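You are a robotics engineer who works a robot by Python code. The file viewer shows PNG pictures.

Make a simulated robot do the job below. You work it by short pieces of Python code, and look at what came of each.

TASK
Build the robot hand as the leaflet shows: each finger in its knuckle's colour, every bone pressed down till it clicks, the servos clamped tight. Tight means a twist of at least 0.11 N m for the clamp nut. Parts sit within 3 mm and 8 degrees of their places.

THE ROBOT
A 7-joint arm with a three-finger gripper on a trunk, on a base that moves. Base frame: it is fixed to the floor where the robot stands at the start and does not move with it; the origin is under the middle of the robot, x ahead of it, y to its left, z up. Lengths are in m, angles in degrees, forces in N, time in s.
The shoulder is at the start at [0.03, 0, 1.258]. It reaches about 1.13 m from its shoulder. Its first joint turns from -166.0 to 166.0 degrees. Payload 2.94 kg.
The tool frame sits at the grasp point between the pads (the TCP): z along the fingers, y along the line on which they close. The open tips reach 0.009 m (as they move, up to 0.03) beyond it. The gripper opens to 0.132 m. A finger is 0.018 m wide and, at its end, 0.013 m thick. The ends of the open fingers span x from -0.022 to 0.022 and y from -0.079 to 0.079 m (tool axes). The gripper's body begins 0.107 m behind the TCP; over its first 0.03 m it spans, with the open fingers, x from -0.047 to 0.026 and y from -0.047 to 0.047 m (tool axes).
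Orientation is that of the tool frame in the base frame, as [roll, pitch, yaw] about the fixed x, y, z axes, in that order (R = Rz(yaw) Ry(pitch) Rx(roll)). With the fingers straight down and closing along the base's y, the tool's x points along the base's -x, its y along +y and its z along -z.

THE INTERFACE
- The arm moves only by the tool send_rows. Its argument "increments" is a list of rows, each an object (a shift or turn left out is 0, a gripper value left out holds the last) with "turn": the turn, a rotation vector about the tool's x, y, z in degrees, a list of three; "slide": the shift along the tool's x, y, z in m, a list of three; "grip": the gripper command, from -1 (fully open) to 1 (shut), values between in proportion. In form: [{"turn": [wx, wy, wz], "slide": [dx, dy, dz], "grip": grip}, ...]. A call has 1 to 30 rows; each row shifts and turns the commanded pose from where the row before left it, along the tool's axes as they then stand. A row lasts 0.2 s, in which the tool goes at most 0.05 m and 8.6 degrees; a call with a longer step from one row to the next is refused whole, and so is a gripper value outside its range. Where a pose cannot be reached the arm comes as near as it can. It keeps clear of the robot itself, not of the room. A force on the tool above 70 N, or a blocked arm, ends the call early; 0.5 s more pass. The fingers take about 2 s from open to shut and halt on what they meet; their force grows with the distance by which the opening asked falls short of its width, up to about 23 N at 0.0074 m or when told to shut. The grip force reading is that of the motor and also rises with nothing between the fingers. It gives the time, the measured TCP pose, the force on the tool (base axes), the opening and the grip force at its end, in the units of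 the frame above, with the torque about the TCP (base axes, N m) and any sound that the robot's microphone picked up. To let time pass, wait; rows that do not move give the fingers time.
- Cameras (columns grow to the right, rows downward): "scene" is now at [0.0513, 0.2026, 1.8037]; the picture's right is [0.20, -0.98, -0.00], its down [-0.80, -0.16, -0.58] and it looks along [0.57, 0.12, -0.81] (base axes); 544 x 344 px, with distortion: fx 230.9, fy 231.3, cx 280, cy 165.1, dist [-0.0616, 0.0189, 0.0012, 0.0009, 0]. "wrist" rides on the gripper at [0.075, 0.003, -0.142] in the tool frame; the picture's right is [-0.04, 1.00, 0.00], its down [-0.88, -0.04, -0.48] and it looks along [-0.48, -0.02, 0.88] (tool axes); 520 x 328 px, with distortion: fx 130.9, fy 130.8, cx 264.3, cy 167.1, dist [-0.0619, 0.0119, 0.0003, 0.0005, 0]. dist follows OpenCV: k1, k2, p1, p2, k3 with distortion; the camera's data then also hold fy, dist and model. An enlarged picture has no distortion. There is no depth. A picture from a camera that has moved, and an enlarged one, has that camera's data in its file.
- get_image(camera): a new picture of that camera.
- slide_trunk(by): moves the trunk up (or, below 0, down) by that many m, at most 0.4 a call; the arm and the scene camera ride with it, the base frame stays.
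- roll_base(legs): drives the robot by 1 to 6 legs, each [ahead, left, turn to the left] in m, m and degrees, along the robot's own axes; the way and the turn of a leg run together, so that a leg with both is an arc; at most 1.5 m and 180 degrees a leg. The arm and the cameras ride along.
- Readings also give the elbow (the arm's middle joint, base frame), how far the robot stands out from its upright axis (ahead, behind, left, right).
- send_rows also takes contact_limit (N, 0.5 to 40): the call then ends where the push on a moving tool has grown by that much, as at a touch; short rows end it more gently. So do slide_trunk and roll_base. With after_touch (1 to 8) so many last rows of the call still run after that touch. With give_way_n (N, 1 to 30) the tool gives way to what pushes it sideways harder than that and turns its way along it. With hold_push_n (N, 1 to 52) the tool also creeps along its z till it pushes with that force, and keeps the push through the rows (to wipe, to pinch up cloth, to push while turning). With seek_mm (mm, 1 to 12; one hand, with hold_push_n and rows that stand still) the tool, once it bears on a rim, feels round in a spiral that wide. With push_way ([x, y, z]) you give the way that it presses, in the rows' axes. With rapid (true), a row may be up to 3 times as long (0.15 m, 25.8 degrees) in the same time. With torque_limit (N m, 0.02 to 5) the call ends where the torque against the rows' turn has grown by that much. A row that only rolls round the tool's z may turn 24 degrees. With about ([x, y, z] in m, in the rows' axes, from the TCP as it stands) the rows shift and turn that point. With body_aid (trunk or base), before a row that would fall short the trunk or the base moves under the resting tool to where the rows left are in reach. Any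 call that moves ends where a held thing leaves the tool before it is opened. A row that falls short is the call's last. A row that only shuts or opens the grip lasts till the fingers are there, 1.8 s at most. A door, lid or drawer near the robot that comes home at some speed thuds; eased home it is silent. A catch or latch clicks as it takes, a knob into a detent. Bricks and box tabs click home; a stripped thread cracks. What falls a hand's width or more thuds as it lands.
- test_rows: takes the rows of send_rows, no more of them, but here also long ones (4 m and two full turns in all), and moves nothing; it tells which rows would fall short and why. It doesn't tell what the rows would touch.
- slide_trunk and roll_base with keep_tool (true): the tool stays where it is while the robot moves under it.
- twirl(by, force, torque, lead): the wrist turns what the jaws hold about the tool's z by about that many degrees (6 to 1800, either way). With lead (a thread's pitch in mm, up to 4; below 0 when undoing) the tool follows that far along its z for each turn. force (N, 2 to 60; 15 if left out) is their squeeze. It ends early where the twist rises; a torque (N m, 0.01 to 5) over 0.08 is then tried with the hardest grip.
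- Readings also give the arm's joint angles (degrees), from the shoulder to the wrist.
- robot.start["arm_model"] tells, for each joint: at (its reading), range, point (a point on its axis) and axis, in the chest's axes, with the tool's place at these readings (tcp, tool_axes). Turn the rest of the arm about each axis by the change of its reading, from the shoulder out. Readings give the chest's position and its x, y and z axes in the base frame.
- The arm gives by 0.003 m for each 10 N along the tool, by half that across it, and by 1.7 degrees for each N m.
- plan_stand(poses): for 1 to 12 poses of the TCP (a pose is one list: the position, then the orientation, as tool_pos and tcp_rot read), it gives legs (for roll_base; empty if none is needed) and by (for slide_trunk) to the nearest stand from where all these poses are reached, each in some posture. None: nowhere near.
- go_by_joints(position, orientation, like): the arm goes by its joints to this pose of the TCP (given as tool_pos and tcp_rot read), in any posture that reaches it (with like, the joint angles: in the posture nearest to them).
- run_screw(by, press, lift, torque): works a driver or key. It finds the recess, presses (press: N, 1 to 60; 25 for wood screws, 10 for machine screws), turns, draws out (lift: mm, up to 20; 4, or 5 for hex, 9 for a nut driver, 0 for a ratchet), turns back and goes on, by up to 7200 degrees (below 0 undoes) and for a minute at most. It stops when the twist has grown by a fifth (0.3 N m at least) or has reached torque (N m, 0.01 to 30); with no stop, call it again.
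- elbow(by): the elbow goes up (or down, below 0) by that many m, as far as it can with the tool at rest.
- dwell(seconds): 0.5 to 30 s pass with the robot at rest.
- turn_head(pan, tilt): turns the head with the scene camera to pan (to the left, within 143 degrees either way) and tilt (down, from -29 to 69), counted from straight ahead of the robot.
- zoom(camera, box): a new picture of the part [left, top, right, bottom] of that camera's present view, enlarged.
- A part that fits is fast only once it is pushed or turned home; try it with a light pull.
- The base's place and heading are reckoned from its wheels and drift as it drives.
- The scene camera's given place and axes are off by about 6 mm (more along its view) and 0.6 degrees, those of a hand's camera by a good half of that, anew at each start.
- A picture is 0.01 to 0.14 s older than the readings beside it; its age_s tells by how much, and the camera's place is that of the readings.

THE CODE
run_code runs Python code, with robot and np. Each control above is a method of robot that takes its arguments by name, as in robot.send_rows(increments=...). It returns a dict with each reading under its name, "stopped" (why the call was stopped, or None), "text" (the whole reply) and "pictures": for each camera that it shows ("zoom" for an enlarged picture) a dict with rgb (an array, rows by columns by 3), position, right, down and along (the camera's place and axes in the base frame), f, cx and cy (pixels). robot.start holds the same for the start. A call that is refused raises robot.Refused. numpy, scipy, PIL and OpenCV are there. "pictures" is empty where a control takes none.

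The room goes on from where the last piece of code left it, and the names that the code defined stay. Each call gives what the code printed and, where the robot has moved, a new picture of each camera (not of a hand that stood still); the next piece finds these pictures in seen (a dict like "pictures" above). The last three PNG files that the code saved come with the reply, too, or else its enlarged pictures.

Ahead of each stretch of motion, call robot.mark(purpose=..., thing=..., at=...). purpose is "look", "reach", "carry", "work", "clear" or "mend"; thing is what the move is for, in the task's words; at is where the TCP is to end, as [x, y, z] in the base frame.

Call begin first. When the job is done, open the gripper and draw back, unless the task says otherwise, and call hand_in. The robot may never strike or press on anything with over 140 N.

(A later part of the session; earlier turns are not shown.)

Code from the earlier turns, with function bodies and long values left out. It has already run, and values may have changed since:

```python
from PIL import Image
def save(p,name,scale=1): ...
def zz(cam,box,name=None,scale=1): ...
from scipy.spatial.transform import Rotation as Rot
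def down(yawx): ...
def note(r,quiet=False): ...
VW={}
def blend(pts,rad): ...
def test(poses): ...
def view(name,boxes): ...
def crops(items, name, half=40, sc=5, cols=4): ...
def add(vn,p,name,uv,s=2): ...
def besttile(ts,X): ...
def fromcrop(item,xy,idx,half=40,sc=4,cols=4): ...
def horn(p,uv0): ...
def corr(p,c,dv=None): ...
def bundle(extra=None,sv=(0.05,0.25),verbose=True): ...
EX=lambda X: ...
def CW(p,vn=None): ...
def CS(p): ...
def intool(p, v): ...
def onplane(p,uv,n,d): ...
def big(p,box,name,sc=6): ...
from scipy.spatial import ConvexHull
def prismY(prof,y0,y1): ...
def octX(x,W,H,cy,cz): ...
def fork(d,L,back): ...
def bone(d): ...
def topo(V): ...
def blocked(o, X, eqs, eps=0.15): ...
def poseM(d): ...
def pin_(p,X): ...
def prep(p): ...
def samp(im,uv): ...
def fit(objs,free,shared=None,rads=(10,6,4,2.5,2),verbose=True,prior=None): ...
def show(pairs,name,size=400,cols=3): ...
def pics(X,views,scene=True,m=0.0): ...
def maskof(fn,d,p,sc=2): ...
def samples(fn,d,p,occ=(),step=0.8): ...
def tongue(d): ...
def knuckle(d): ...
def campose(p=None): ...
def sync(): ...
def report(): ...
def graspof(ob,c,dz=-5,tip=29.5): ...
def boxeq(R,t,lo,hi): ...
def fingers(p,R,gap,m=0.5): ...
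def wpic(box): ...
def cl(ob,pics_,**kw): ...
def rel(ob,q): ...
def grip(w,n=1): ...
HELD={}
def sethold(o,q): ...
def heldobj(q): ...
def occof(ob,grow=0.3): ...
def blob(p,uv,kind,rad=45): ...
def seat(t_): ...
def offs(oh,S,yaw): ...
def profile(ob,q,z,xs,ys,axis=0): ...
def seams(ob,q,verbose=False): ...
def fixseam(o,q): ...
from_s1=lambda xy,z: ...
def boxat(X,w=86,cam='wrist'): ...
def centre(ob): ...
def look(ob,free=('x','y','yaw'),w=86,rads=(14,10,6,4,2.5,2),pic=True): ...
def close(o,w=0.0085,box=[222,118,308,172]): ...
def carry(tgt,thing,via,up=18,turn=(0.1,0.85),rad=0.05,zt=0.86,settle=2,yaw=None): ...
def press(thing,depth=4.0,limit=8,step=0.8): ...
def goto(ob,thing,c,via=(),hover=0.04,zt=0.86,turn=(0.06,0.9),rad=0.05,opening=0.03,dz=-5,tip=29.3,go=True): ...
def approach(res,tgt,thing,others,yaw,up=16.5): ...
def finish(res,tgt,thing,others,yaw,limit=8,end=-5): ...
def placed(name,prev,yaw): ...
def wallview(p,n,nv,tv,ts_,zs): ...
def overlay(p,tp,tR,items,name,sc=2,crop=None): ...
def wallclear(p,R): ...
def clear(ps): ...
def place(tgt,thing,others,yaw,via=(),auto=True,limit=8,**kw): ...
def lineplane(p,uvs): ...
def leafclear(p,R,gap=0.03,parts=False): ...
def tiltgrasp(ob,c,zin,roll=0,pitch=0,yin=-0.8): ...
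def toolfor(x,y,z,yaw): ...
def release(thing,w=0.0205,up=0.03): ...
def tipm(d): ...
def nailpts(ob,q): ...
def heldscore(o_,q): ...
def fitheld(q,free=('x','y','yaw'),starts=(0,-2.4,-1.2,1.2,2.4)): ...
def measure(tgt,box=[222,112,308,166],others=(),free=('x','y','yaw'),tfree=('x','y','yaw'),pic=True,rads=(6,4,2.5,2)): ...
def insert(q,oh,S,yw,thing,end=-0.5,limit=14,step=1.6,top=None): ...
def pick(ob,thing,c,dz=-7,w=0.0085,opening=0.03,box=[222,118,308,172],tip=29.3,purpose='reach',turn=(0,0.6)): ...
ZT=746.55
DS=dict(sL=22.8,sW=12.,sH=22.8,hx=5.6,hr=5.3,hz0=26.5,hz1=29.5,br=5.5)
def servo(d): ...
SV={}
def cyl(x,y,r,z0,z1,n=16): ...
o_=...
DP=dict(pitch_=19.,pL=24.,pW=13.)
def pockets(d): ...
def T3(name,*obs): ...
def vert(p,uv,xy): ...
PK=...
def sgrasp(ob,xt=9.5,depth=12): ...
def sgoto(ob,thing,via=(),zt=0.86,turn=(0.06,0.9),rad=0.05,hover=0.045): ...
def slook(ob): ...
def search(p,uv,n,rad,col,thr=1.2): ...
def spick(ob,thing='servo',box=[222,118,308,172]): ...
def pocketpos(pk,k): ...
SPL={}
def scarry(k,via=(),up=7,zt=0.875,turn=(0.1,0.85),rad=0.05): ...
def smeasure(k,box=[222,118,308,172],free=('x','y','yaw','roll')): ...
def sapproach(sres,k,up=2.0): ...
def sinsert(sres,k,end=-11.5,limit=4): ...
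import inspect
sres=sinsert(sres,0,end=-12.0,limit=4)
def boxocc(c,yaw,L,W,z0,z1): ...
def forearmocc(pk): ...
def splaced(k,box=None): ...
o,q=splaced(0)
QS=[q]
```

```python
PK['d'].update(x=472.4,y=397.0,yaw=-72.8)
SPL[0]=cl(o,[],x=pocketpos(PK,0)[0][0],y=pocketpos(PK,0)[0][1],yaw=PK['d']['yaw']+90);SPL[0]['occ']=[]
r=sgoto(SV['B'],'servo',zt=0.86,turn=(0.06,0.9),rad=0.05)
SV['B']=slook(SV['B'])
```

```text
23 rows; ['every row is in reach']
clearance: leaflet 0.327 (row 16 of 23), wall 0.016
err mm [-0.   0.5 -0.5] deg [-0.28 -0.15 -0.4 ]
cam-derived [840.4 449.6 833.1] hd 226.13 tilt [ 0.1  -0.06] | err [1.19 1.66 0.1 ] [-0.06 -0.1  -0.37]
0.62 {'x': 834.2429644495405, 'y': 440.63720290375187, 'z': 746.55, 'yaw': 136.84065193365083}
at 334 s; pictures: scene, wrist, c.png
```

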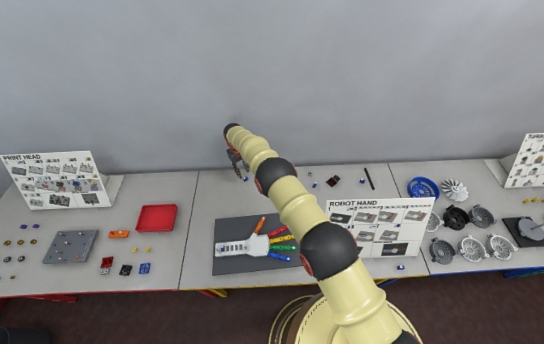

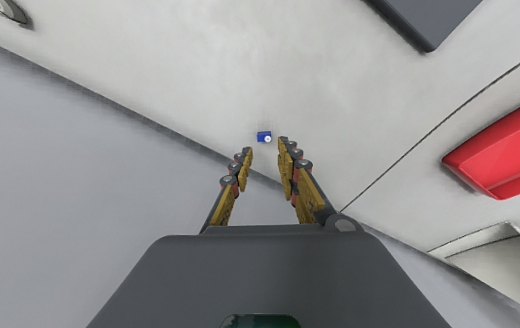

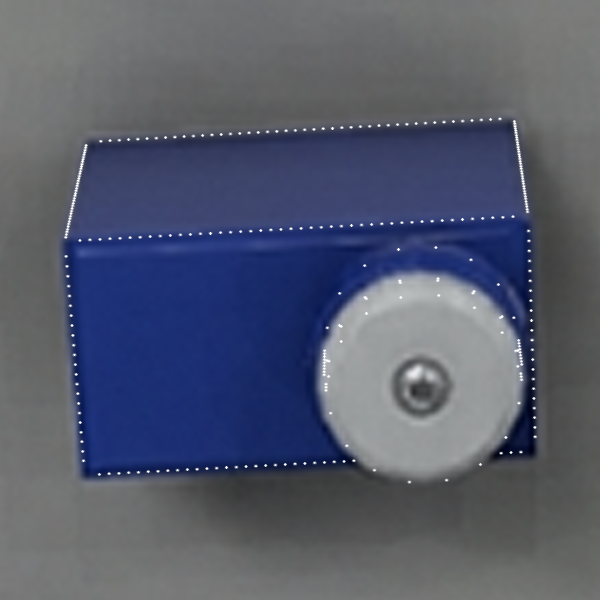

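```python
o=spick(SV['B'])
```

```text
err mm [-0.8 -0.4 -0.7] deg [0.14 0.15 0.26]
before closing [ 9.54 -1.26 41.37] force [0.7, 0.0, -0.1]
clock: 336.8 | tool_pos: [0.8379, 0.4482, 0.7866] | tcp_rot: [179.9, -0.1, -132.9] | contact_force: [0.5, 0.2, 2.1] | mean force: [-0.15, -0.11, 0.29] | torque: [-0.02, 0.02, 0.0] | finger_gap: 0.0227 | grasp_force: 22.7 | joint angles: [-39.5, 81.3, 10.8, 28.7, 0.1, 58.9, -7.6] | joints allow a turn about the tool's z of: [180.0, -160.0] | chest position: [0.1793, -0.0721, 1.2538]
n 204 of 248 med 0.35 inl 0.76
servoB {'x': 832.15, 'y': 439.21, 'z': 746.55, 'yaw': 137.46}
in tool [10.55 -0.92 40.79] ypr [90.47  0.13 -0.18]
at 337 s; pictures: scene, wrist, c.png
```

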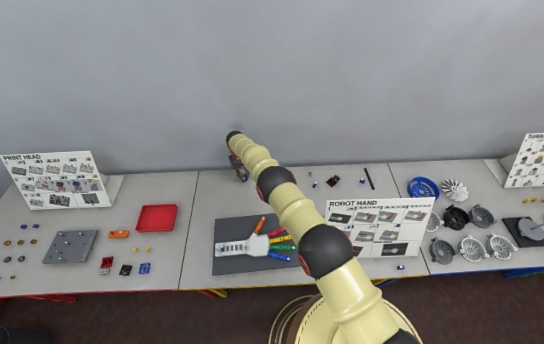

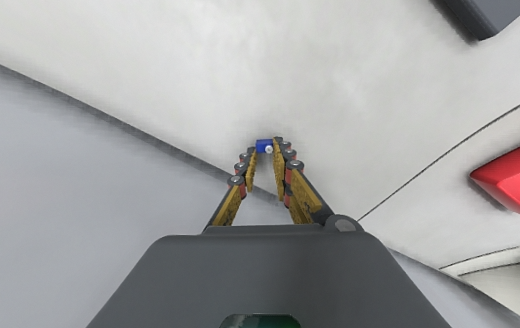

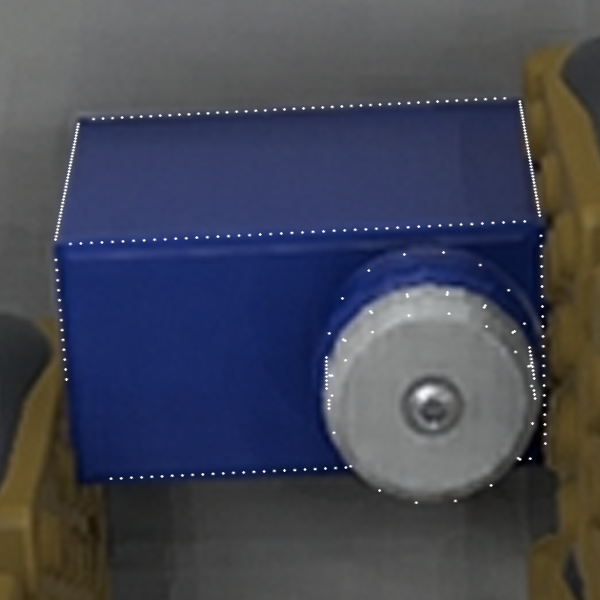

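```python
def zchk(sres,k):
    q,oh,S,yw,e=sres
    o=cl(oh,[q]);fit([o],['x','y','z','yaw'],rads=(2.5,2,2),verbose=False,prior=dict(z=10))
    pk=cl(PK,[q]);pk['base']={**DP,'ks':[j for j in range(5) if j not in SPL]};pk['occ']=occof(oh,0.8)+sum([occof(s_,1.2) for s_ in SPL.values()],[])
    fit([pk],['x','y'],rads=(12,8,5),verbose=False);fit([pk],['x','y','yaw'],rads=(4,2.5,2),verbose=False,prior=dict(yaw=0.1));fit([pk],['x','y','z','yaw'],rads=(2.5,2,2),verbose=False,prior=dict(z=10,yaw=0.1))
    S2,yw2=pocketpos(pk,k);e2=np.array([o['d'][n] for n in'xyz'])-S2
    print('by size: held dz %.2f pocket dz %.2f ->'%(o['d']['z']-oh['d']['z'],pk['d']['z']-PK['d']['z']),((e2@down(yw2+90))*[1,1,-1]).round(2))
    return e2
print('A check');zchk(sres,0) if False else None
r=scarry(1,up=6,zt=0.865)
sres=smeasure(1);zchk(sres,1)
```

```text
A check
29 rows; ['every row is in reach']
clearance: leaflet 0.325 (row 13 of 29), wall 0.016
clock: 342.7 | tool_pos: [0.4693, 0.4046, 0.8193] | tcp_rot: [179.8, 0.0, 107.2] | contact_force: [0.7, -0.2, -0.3] | mean force: [0.13, -0.12, -0.32] | torque: [0.0, 0.0, 0.0] | finger_gap: 0.0227 | grasp_force: 22.3 | joint angles: [-61.0, 32.8, 43.0, 81.7, -0.2, 22.1, 134.1] | joints allow a turn about the tool's z of: [30.0, -300.0] | chest position: [0.1758, -0.0719, 1.2534]
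err mm [-1.3 -1.  -0.8] deg [ 0.06 -0.19  0.47]
cam-derived [471.7 402.8 820.1] hd 107.01 tilt [ 0.06 -0.03] | err [ 1.09 -2.84  0.03] [-0.03 -0.06  0.28]
held scores [(1.2, np.float64(0.4), np.float64(10.4)), (0, np.float64(0.4), np.float64(10.3)), (-1.2, np.float64(0.4), np.float64(10.5))]
in tool [10.32 -0.93 41.08] ypr [90.95  0.13 -0.88]
pocket seen - map [ 1.99 -0.33  0.  ] -0.07
held - pocket: tool x -2.29 tool y -1.63 up 6.03 yaw 0.83 tilt -0.93 0.09
by size: held dz 0.58 pocket dz 0.21 -> [-2.22 -1.61  6.4 ]
at 343 s; pictures: scene, wrist, c.png
```

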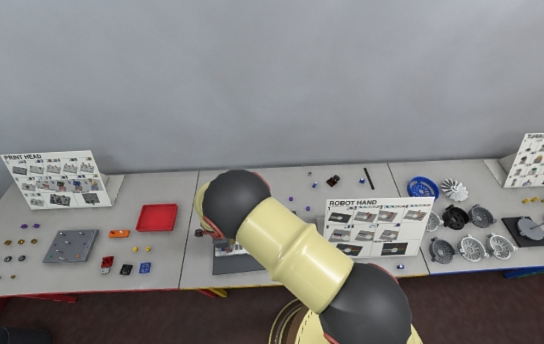

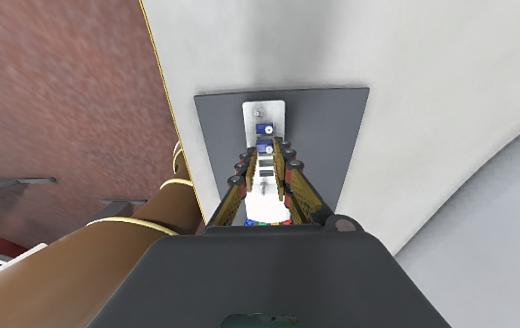

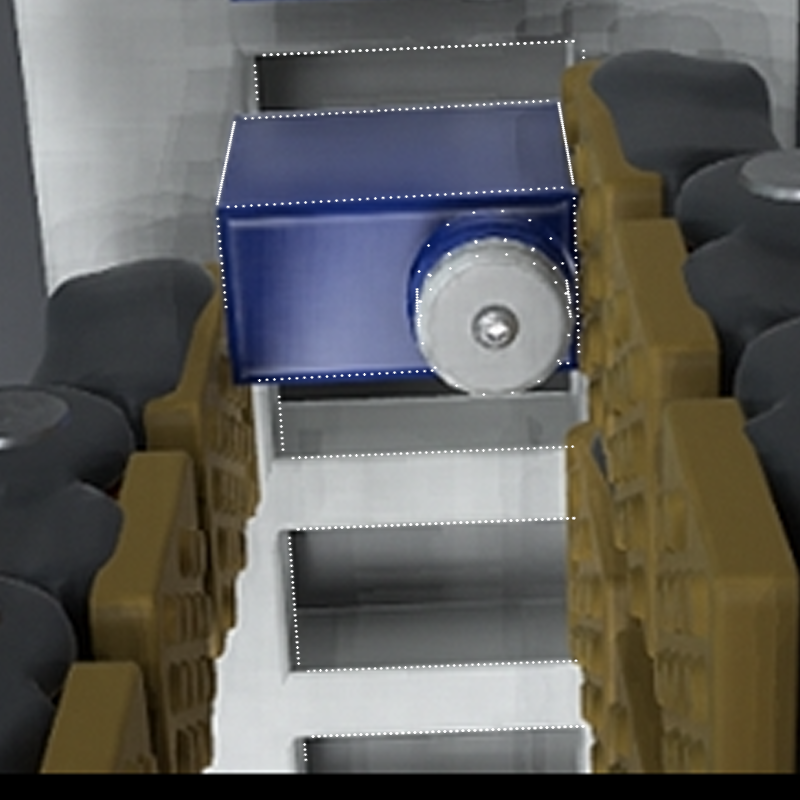

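```python
DP['dep']=10.0
def pockets2(d):
    out=[]
    for k in d.get('ks',range(5)):
        for z0 in (0,-d['dep']):
            out.append(np.array([((k-2)*d['pitch_']+sx*d['pW']/2,sy*d['pL']/2,z0+z) for sx in(1,-1) for sy in(1,-1) for z in(0,-0.02)],float))
    return out
def pkwalls(pk):
    d={**pk['base'],**pk['d']};a=np.radians(d['yaw']);u=np.array([np.cos(a),np.sin(a)]);v=np.array([-u[1],u[0]]);c=np.array([d['x'],d['y']]);out=[];m=0.35
    for s in(1,-1):out.append(boxocc(c+s*v*(d['pL']/2+m+10),d['yaw'],160,20,740,d['z']-0.1))
    for k in range(6):out.append(boxocc(c+u*(k-2.5)*d['pitch_'],d['yaw'],d['pitch_']-d['pW']-2*m,40,740,d['z']-0.1))
    return out
def pkscore(pk,q):
    d={**pk['base'],**pk['d']};I,J,Tt,uv,n=samples(pk['fn'],d,q,q['occ']+pk['occ']);qq_,ok,wt=search(q,uv,n,2,None)
    return (np.exp(-0.5*(np.linalg.norm(qq_-uv,axis=1)/0.8)**2)*ok*wt).sum()/len(uv)
def fitpk(q,occ,ks):
    pk=cl(PK,[q]);pk['base']={**DP,'ks':ks};pk['occ']=list(occ)
    fit([pk],['x','y'],rads=(12,8,5),verbose=False);fit([pk],['x','y','yaw'],rads=(4,2.5,2),verbose=False,prior=dict(yaw=0.1))
    a=np.radians(pk['d']['yaw']+90);c=[]
    for dy in(-1.6,-1.2,-0.8,-0.4,0,0.4,0.8,1.2):
        p2=cl(pk,[q],x=pk['d']['x']+dy*np.cos(a),y=pk['d']['y']+dy*np.sin(a));p2['fn']=pockets2
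        for it in range(2):
            p2['occ']=list(occ)+pkwalls(p2);fit([p2],['x','y','yaw'],rads=(2,),verbose=False,prior=dict(yaw=0.1))
        c.append((pkscore(p2,q),(p2['d']['x']-pk['d']['x'])*np.cos(a)+(p2['d']['y']-pk['d']['y'])*np.sin(a),p2))
    print('pk starts',[(round(float(s),2),round(float(d_),2)) for s,d_,_ in c]);return max(c,key=lambda t:t[0])[2]
def smeasure(k,box=[222,118,308,172],free=('x','y','yaw','roll')):
    q=wpic(box);oh=fitheld(q,free,(0,-1.2,1.2));sethold(oh,q)
    occ=occof(oh,0.8)
    for j,s_ in SPL.items():occ+=occof(s_,1.2)
    pk=fitpk(q,occ,[j for j in range(5) if j not in SPL])
    S,yw=pocketpos(pk,k);S0,_=pocketpos(PK,k);print('pocket seen - map',(S-S0).round(2),round(pk['d']['yaw']-PK['d']['yaw'],2))
    e=(np.array([oh['d'][n] for n in'xyz'])-S);el=e@down(yw+90)
    print('held - pocket: tool x %.2f tool y %.2f up %.2f yaw %.2f tilt'%(el[0],el[1],e[2],(oh['d']['yaw']-yw+180)%360-180),round(oh['d']['roll'],2),round(oh['d']['pitch'],2))
    show([([oh,pk],q)],'c.png',size=900);LASTPK[0]=pk;return q,oh,S,yw,e
LASTPK=[None]
q0=QS[0];pk=fitpk(q0,occof(o_ if False else SPL[0],1.5),[1,2,3,4])
sh=dict(pL=DP['pL'],pW=DP['pW'],dep=10.0,pitch_=DP['pitch_']);fit([pk],['x','y','yaw'],shared=(sh,['pL','pW','dep','pitch_']),rads=(4,3,2,2),prior=dict(dep=3));show([(pk,q0)],'a.png',size=800)
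sres=smeasure(1)
```

```text
pk starts [(0.56, -0.68), (0.67, -0.16), (0.68, -0.12), (0.73, 0.09), (0.73, 0.1), (0.73, 0.1), (0.73, 0.1), (0.5, 0.86)]
n 446 of 482 med 0.08 inl 0.96
{'pL': 23.96, 'pW': 12.9, 'dep': 11.29, 'pitch_': 19.14}
pockets {'x': 473.24, 'y': 397.05, 'z': 773.0, 'yaw': -72.89}
held scores [(0, np.float64(0.4), np.float64(10.4)), (-1.2, np.float64(0.4), np.float64(10.5)), (1.2, np.float64(0.32), np.float64(10.3))]
in tool [10.37 -0.92 41.08] ypr [91.1   0.13 -0.8 ]
pk starts [(0.61, -1.61), (0.68, -0.79), (0.69, -0.78), (0.69, -0.77), (0.63, -0.01), (0.63, 0.0), (0.58, 0.82), (0.58, 1.4)]
pocket seen - map [ 1.26 -0.55  0.  ] -0.1
held - pocket: tool x -2.25 tool y -0.84 up 6.03 yaw 1.01 tilt -0.85 0.09
at 343 s; pictures: a.png, c.png
```

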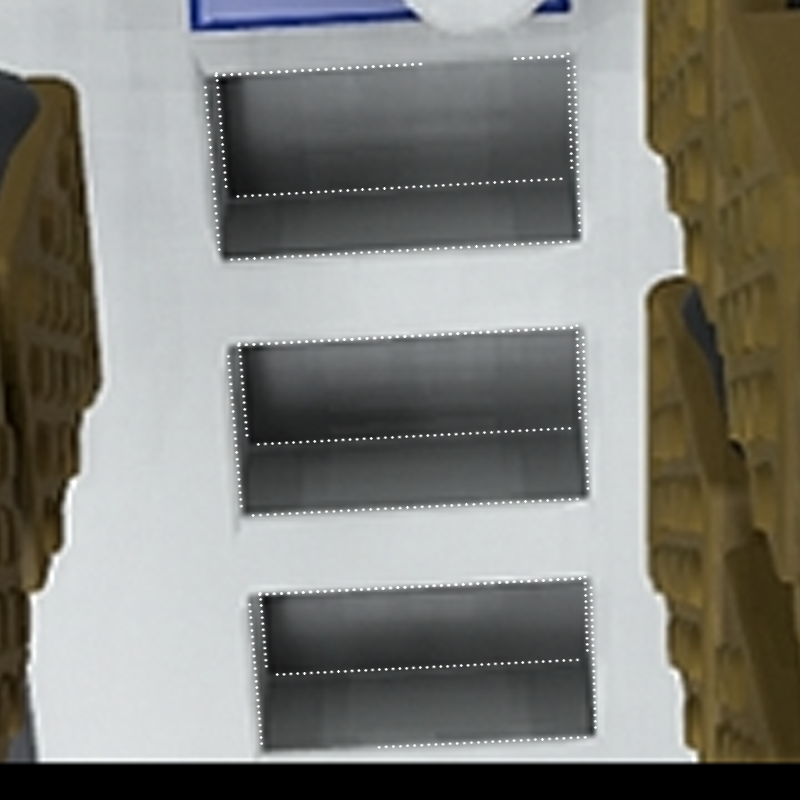

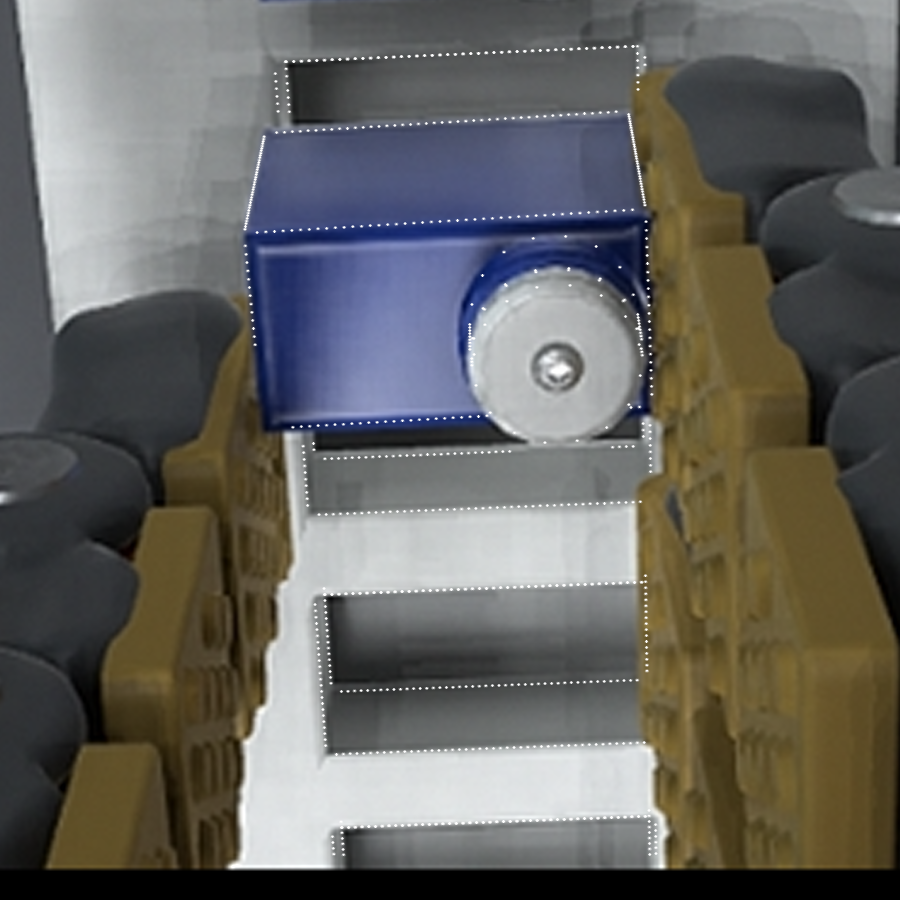

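```python
DP.update(dep=11.3,pL=24.03,pW=12.95,pitch_=19.2)
sres=smeasure(1)
sres=sapproach(sres,1,up=1.5);zchk(sres,1)
```

```text
held scores [(0, np.float64(0.4), np.float64(10.3)), (-1.2, np.float64(0.39), np.float64(10.5)), (1.2, np.float64(0.32), np.float64(10.4))]
in tool [10.35 -0.92 41.08] ypr [91.06  0.13 -0.87]
pk starts [(0.67, -1.68), (0.76, -0.8), (0.76, -0.8), (0.76, -0.8), (0.71, 0.01), (0.71, 0.0), (0.66, 0.73), (0.64, 1.38)]
pocket seen - map [ 1.22 -0.59  0.  ] -0.14
held - pocket: tool x -2.21 tool y -0.80 up 6.03 yaw 1.00 tilt -0.92 0.09
err mm [-2.   0.3 -0.9] deg [-0.12  0.07  0.1 ]
force [0.2, 0.0, 0.5]
held scores [(0, np.float64(0.42), np.float64(10.3)), (-1.2, np.float64(0.4), np.float64(10.5)), (1.2, np.float64(0.36), np.float64(10.2))]
in tool [10.34 -0.89 41.08] ypr [91.17  0.13 -0.9 ]
pk starts [(0.65, -0.83), (0.66, -0.66), (0.68, -0.35), (0.73, -0.0), (0.73, 0.02), (0.73, 0.02), (0.69, 1.0), (0.68, 1.02)]
pocket seen - map [-1.76 -0.42  0.  ] 0.07
held - pocket: tool x -0.64 tool y 0.37 up 0.26 yaw -0.05 tilt -1.06 0.19
by size: held dz 1.78 pocket dz 0.22 -> [-0.25  0.5   1.82]
at 344 s; pictures: scene, wrist, c.png
```

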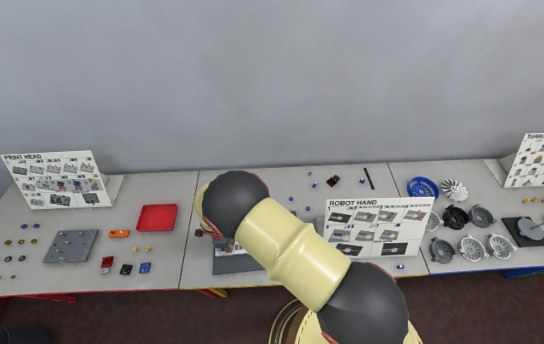

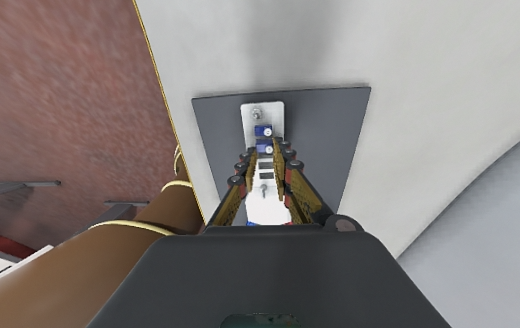

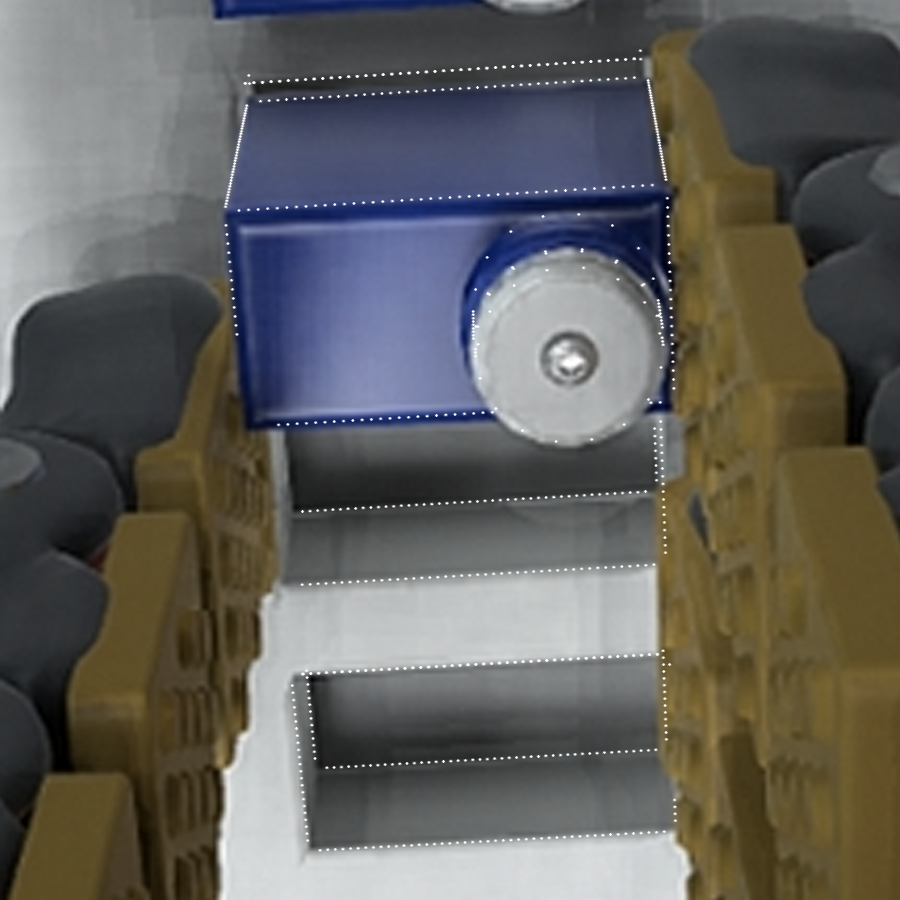

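```python
def sblend(sres,k,wz=0.5):
    q,oh,S,yw,e=sres;e2=zchk(sres,k);e3=e+(e2-e)*wz
    # keep the y found with rims+floors
    Rd=down(yw+90);el=e3@Rd;el[1]=(e@Rd)[1];e3=Rd@el
    return q,oh,np.array([oh['d'][n] for n in'xyz'])-e3,yw,e3
sres=sinsert(sblend(sres,1),1,end=-11.0,limit=4)
```

```text
by size: held dz 1.78 pocket dz 0.22 -> [-0.25  0.5   1.82]
clock: 345.6 | tool_pos: [0.4697, 0.4064, 0.8142] | tcp_rot: [179.8, -0.1, 106.1] | contact_force: [-0.4, 0.1, 0.0] | torque: [0.0, -0.01, -0.02] | finger_gap: 0.0227 | grasp_force: 22.3 | joint angles: [-61.1, 33.6, 43.0, 81.1, 0.0, 21.7, 135.1] | joints allow a turn about the tool's z of: [30.0, -300.0] | chest position: [0.1759, -0.0718, 1.2534] | stopped in row 5: the force on the tool changed by as much as was asked; the commanded pose now lies on the row's line, as far along as the tool got
STOPPED stopped in row 5: the force on the tool changed by as much as was asked; the commanded pose now lies on the row's line, as far along as the tool got
held scores [(0, np.float64(0.42), np.float64(10.3)), (-1.2, np.float64(0.4), np.float64(10.5)), (1.2, np.float64(0.36), np.float64(10.2))]
in tool [10.34 -0.9  41.08] ypr [91.15  0.13 -0.91]
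pk starts [(0.69, -0.94), (0.69, -0.89), (0.69, -0.88), (0.8, -0.01), (0.8, 0.01), (0.8, 0.01), (0.73, 0.88), (0.73, 0.87)]
pocket seen - map [-0.43  0.24  0.  ] -0.04
held - pocket: tool x 0.51 tool y -0.01 up 0.14 yaw 0.03 tilt -0.81 -0.07
at 346 s; pictures: scene, wrist, c.png
```

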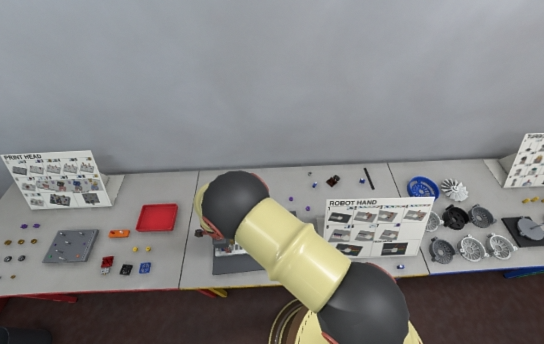

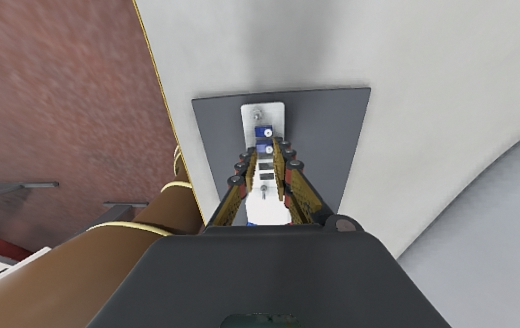

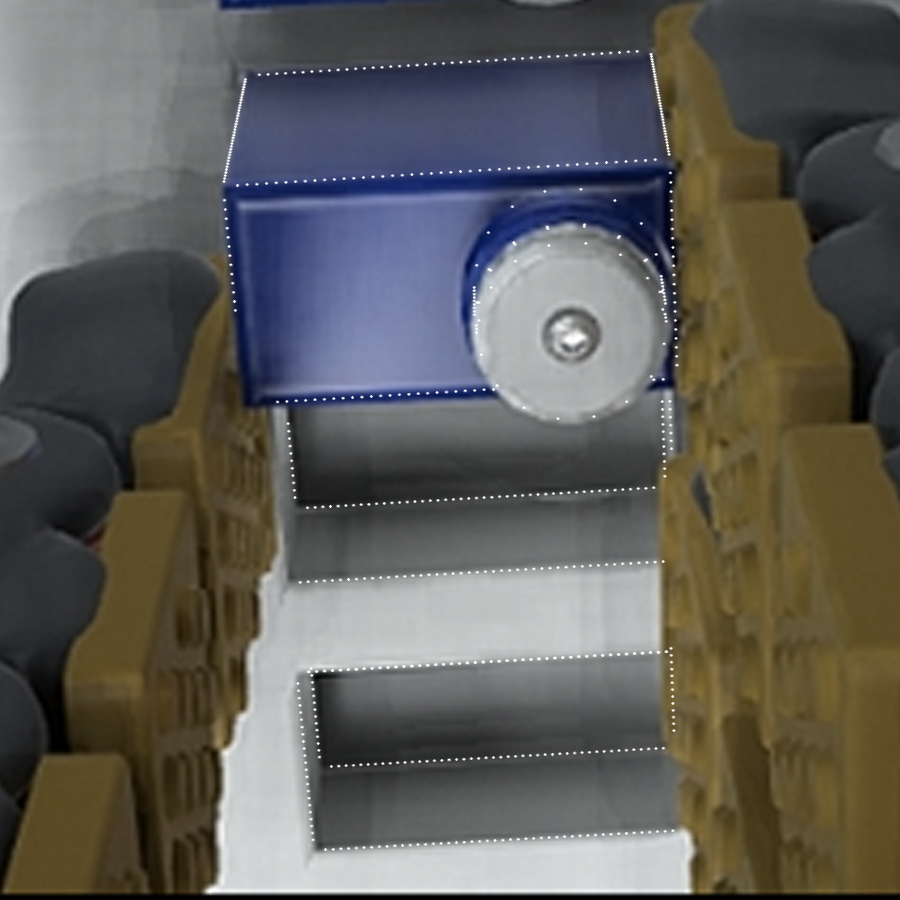

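```python
def seekin(thing,depth,push=6,seek=1.5,n=3):
    p0,R0=sync();robot.mark(purpose='work',thing=thing,at=[float(x) for x in p0-[0,0,depth*0.001]])
    r=note(robot.send_rows(increments=[dict()]*n,hold_push_n=push,seek_mm=seek));sync();return r
r=seekin('servo',8.5,push=5,seek=1.5)
sres=smeasure(1,free=('x','y','yaw'))
```

```text
clock: 348.8 | tool_pos: [0.4688, 0.4051, 0.8057] | tcp_rot: [180.0, 0.4, 106.0] | contact_force: [0.1, -0.2, 0.7] | mean force: [0.25, -1.41, 3.43] | torque: [0.03, 0.01, 0.01] | finger_gap: 0.0227 | grasp_force: 22.8 | joint angles: [-61.2, 34.7, 42.9, 80.3, -0.7, 22.0, 135.8] | joints allow a turn about the tool's z of: [30.0, -300.0] | the tool went since the first touch: [0.0001, -0.0004, -0.0073] | chest position: [0.1759, -0.0717, 1.2534] | stopped in row 3: it sank and bears again, or is held from two sides; the commanded pose is now the measured one
held scores [(0, np.float64(0.35), np.float64(10.3)), (1.2, np.float64(0.29), np.float64(10.9)), (-1.2, np.float64(0.26), np.float64(9.3))]
in tool [10.27 -0.86 41.08] ypr [92.12  0.12 -0.91]
pk starts [(0.54, -1.17), (0.54, -1.16), (0.54, -1.16), (0.63, -0.02), (0.64, 0.02), (0.64, 0.01), (0.54, 0.99), (0.53, 1.0)]
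pocket seen - map [ 0.84 -0.76  0.  ] 0.0
held - pocket: tool x -0.25 tool y -0.05 up -7.27 yaw 0.99 tilt -1.4 0.13
at 349 s; pictures: scene, wrist, c.png
```

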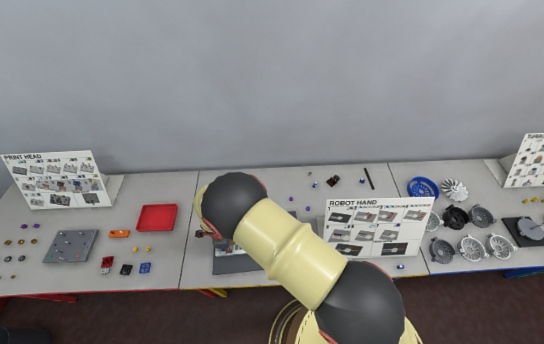

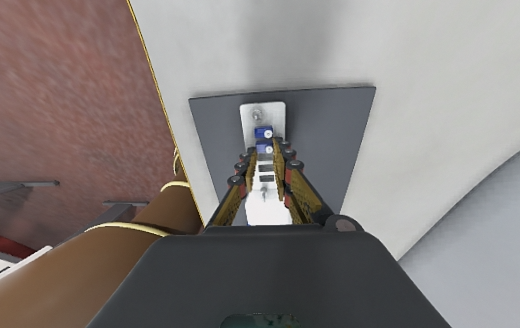

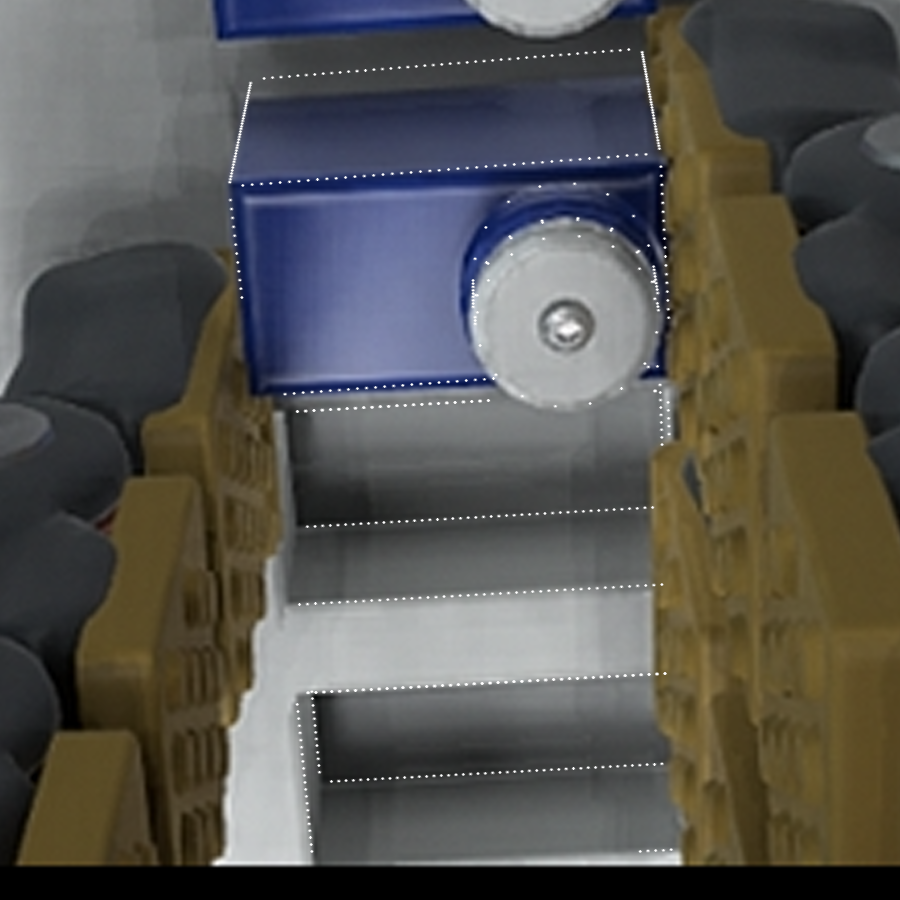

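```python
r=release('servo',w=0.030,up=0.035)
def splaced(k,box=None,dep=11.3):
    S,yw=pocketpos(PK,k);q=wpic(box or boxat(S+[0,-5,8]))
    o=cl(SV['A'],[q],x=S[0],y=S[1],z=S[2]-dep,yaw=yw)
    for kk in('roll','pitch'):o['d'].pop(kk,None)
    oth=sum([occof(s_,1.0) for j,s_ in SPL.items() if j!=k],[])
    o['occ']=[forearmocc(PK)]+oth
    fit([o],['x','y'],rads=(12,8,5,3),verbose=False);fit([o],['x','y','yaw'],rads=(3,2.5,2),verbose=False)
    out=[o];dx=np.array([o['d']['x'],o['d']['y']])-S[:2]
    for j,s_ in SPL.items():
        if j==k: continue
        o2=cl(s_,[q],x=s_['d']['x']+dx[0],y=s_['d']['y']+dx[1],z=S[2]-dep);o2['occ']=[forearmocc(PK)];fit([o2],['x','y','yaw'],rads=(6,4,3,2.5,2),verbose=False)
        if 'full' in o2 and len(samples(o2['fn'],o2['full'],q,q['occ']+o2['occ'])[0])>20:out.append(o2)
    sv=list(out)
    ks=[j for j in range(5) if j not in SPL and j!=k];pk=PK
    if ks:
        pk=fitpk(q,occof(o,0.8)+oth,ks);out.append(pk);print('pk',{a:round(b,2) for a,b in pk['d'].items()})
    for o2 in sv:
        X=np.array([o2['d'][n] for n in'xyz']);j=int(np.argmin([np.linalg.norm(X[:2]-pocketpos(pk,j)[0][:2]) for j in range(5)]));S,yw=pocketpos(pk,j)
        o3=cl(o2,[q]);fit([o3],['x','y','z','yaw'],rads=(2.5,2,2),verbose=False,prior=dict(z=10))
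        print(j,'servo - pocket (tool axes)',((X-S)@down(yw+90)).round(2),round(o2['d']['yaw']-yw,2),'| z free',((np.array([o3['d'][n] for n in'xyz'])-S)@down(yw+90)).round(2))
    show([(out,q)],'c.png',size=800)
    S,yw=pocketpos(PK,k);SPL[k]=cl(o,[],x=S[0],y=S[1],yaw=yw);SPL[k]['occ']=[];QS.append(q);return o,q
o,q=splaced(1)
```

```text
err mm [-1.3  0.9 -0.4] deg [ 0.06  0.13 -0.08]
released; force [0.4, -0.2, -0.1] gap 0.0301 []
pk starts [(0.57, -0.93), (0.57, -0.93), (0.57, -0.93), (0.77, 0.02), (0.77, 0.02), (0.77, 0.02), (0.64, 0.46), (0.61, 0.78)]
pk {'x': 472.02, 'y': 397.09, 'z': 773.0, 'yaw': -72.9}
1 servo - pocket (tool axes) [ 0.05 -0.19 11.3 ] 0.99 | z free [ 0.77 -0.17  8.22]
0 servo - pocket (tool axes) [ 0.14 -0.04 11.3 ] 0.39 | z free [ 0.73 -0.07  7.97]
at 351 s; pictures: scene, wrist, c.png
```

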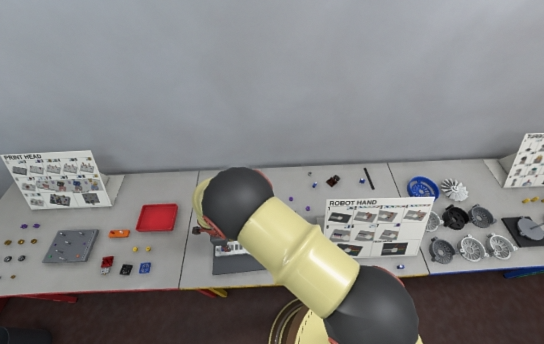

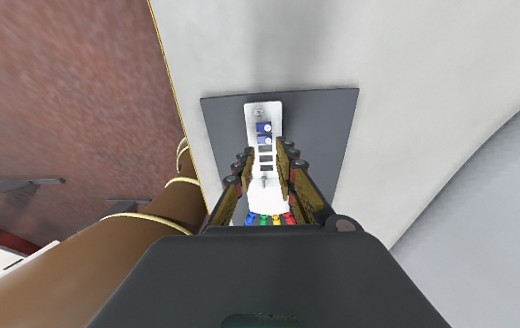

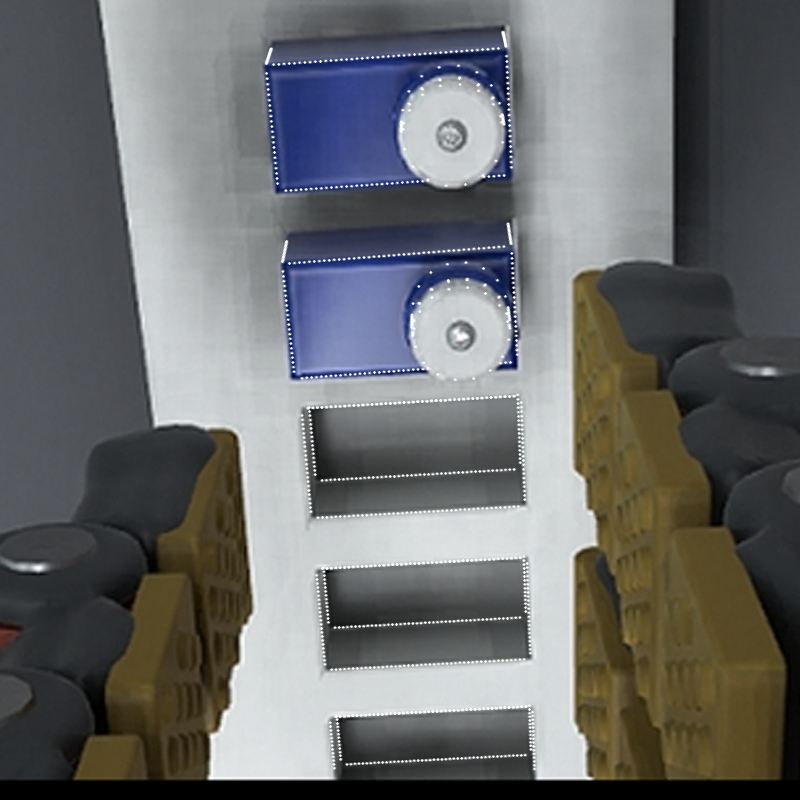

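```python
def sgrasp(ob,xt=9.0,depth=11.3):
    d=ob['d'];hd=(d['yaw']+90)%360;R=down(hd);top=np.array([d['x'],d['y'],ZT+DS['sH']])
    return (top-R@np.array([xt,-0.85,33-depth]))*0.001,hd
exec(inspect.getsource(spick).replace('41.45','42.15').replace('9.3,','9.0,'))
r=sgoto(SV['C'],'servo',via=[[0.80,0.20,0.86]],zt=0.86,turn=(0.06,0.9),rad=0.08)
if r: SV['C']=slook(SV['C'])
```

```text
20 rows; ['every row is in reach']
clearance: leaflet 0.143 (row 14 of 20), wall 0.064
err mm [-1.8 -0.7 -0.6] deg [-0.08 -0.19  0.3 ]
cam-derived [861.2  68.5 833.2] hd 67.76 tilt [ 0.17 -0.07] | err [ 0.69 -1.   -0.45] [-0.07 -0.17  0.16]
0.58 {'x': 863.3742553805437, 'y': 79.52266067875459, 'z': 746.55, 'yaw': -22.599202905607637}
at 355 s; pictures: scene, wrist, c.png
```

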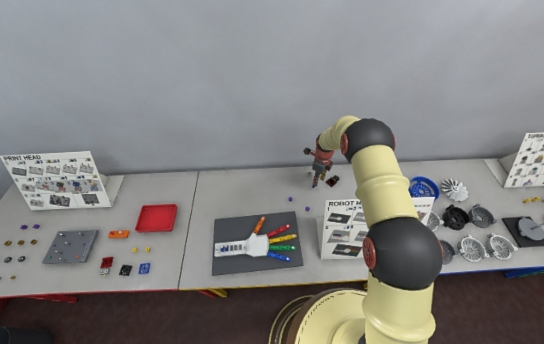

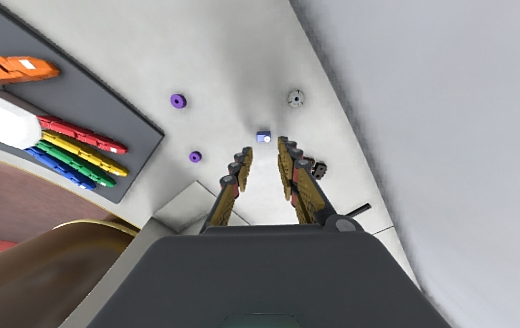

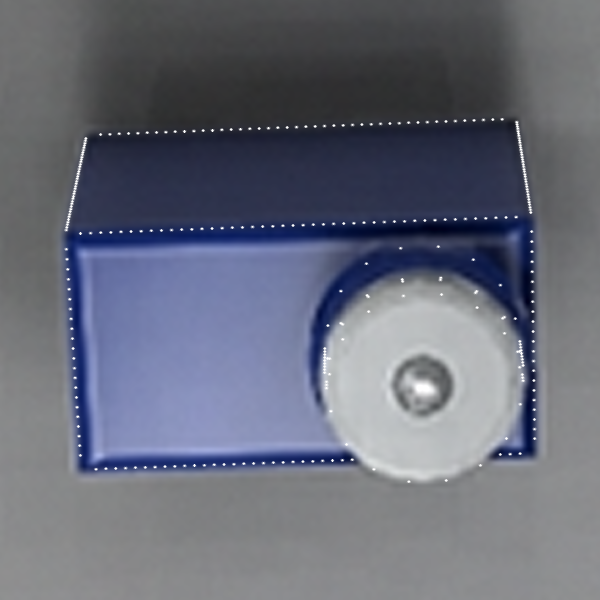

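```python
NP={'A':[],'B':[]};NUT={'A':np.array([765.6,187.4,753.]),'B':np.array([729.4,97.8,753.])}
for n in 'AB': NP[n].append(wpic(boxat(NUT[n])))
o=spick(SV['C'])
for n in 'AB': NP[n].append(wpic(boxat(NUT[n])))
Image.fromarray(np.vstack([np.hstack([NP[n][i]['rgb'][:327,:520].astype(np.uint8) for n in 'AB']) for i in(0,1)])).save('a.png')
```

```text
err mm [-0.9  1.7  0.8] deg [ 0.21  0.24 -0.1 ]
before closing [ 7.62 -0.35 43.55] force [-0.7, -0.1, -0.2]
clock: 358.6 | tool_pos: [0.8599, 0.0726, 0.7893] | tcp_rot: [-179.7, 0.0, 67.3] | contact_force: [0.5, 0.6, -0.4] | mean force: [0.19, 0.21, -0.31] | torque: [0.03, -0.01, -0.03] | finger_gap: 0.0228 | grasp_force: 22.6 | joint angles: [-12.8, 50.9, 32.8, 61.7, 0.5, 34.4, 125.0] | joints allow a turn about the tool's z of: [40.0, -290.0] | chest position: [0.1806, -0.0756, 1.2525]
n 190 of 243 med 0.51 inl 0.78
servoC {'x': 863.6, 'y': 79.62, 'z': 746.55, 'yaw': -20.35}
in tool [ 8.57 -0.74 42.03] ypr [92.43 -0.28 -0.1 ]
at 359 s; pictures: scene, wrist, c.png, a.png
```

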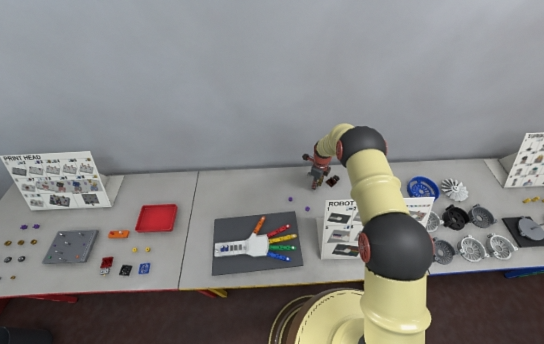

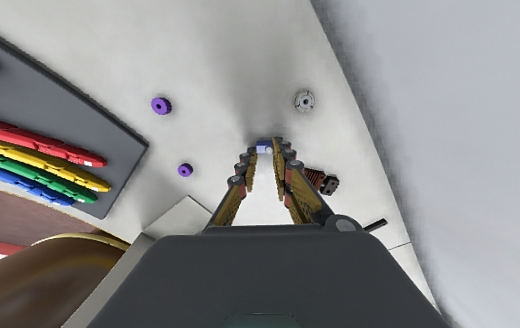

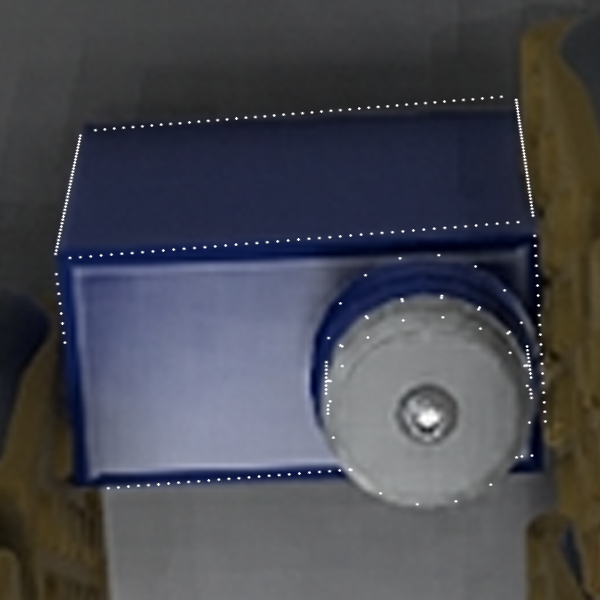

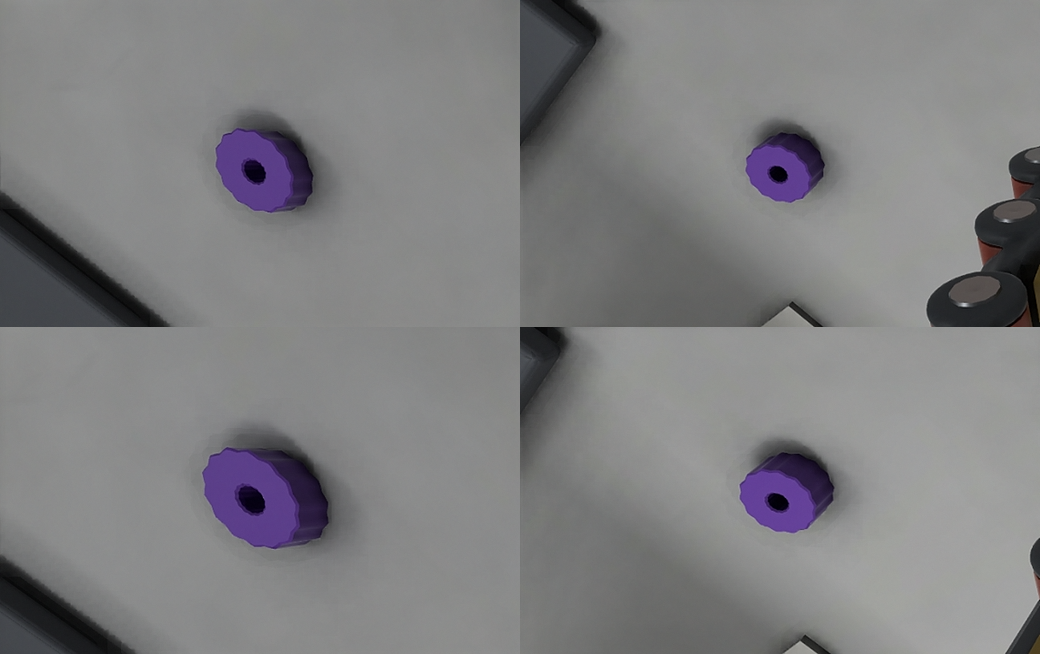

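```python
def refit_held(o,q=None):
    q=q or o['pics'][0];c=[]
    for dy in(-2,-1,0,1):
        o2=cl(o,[q]);o2['d']['yaw']+=dy;fit([o2],['x','y','yaw'],rads=(3,2,2),verbose=False);c.append((heldscore(o2,q),o2))
    print([(round(float(s),2),round(o2['d']['yaw'],2)) for s,o2 in c]);o2=max(c,key=lambda t:t[0])[1];z=HELD['tl'][2];sethold(o2,q);dz=z-HELD['tl'][2];HELD['tl']=HELD['tl']+[-0.35*dz,0,dz];print(HELD['tl']);return o2
o=refit_held(o)
r=scarry(2,via=[[0.80,0.20,0.865]],up=5,zt=0.865,rad=0.07)
sres=smeasure(2);zchk(sres,2)
```

```text
[(0.39, -20.7), (0.39, -20.68), (0.4, -20.38), (0.4, -20.34)]
in tool [ 8.59 -0.74 42.03] ypr [92.4  -0.28 -0.1 ]
[ 8.3181 -0.7387 42.791 ]
27 rows; ['every row is in reach']
clearance: leaflet 0.144 (row 4 of 27), wall 0.062
clock: 364.1 | tool_pos: [0.4717, 0.3882, 0.8195] | tcp_rot: [179.9, -0.1, 104.9] | contact_force: [-0.5, -0.6, -0.2] | mean force: [0.15, 0.11, -0.54] | torque: [0.01, -0.01, 0.03] | finger_gap: 0.0228 | grasp_force: 22.2 | joint angles: [-60.0, 31.6, 43.6, 83.5, 0.0, 20.9, 135.3] | joints allow a turn about the tool's z of: [30.0, -300.0] | chest position: [0.1758, -0.0711, 1.2536]
err mm [-3.5 -0.9 -1.3] deg [ 0.12 -0.07  0.1 ]
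cam-derived [473.2 389.  819.6] hd 104.68 tilt [0.14 0.15] | err [-2.08 -0.11 -1.18] [ 0.15 -0.14 -0.12]
held scores [(0, np.float64(0.42), np.float64(8.1)), (-1.2, np.float64(0.36), np.float64(8.2)), (1.2, np.float64(0.33), np.float64(8.0))]
in tool [ 8.08 -0.79 42.79] ypr [90.86 -0.28 -0.94]
pk starts [(0.65, -0.96), (0.65, -0.87), (0.66, -0.82), (0.77, 0.04), (0.78, 0.05), (0.77, 0.05), (0.69, 0.87), (0.69, 0.88)]
pocket seen - map [0.32 1.52 0.  ] -0.17
held - pocket: tool x -1.01 tool y -2.69 up 3.83 yaw -1.49 tilt -0.84 -0.45
by size: held dz 1.30 pocket dz -0.80 -> [-0.23 -2.5   5.93]
at 364 s; pictures: scene, wrist, c.png
```

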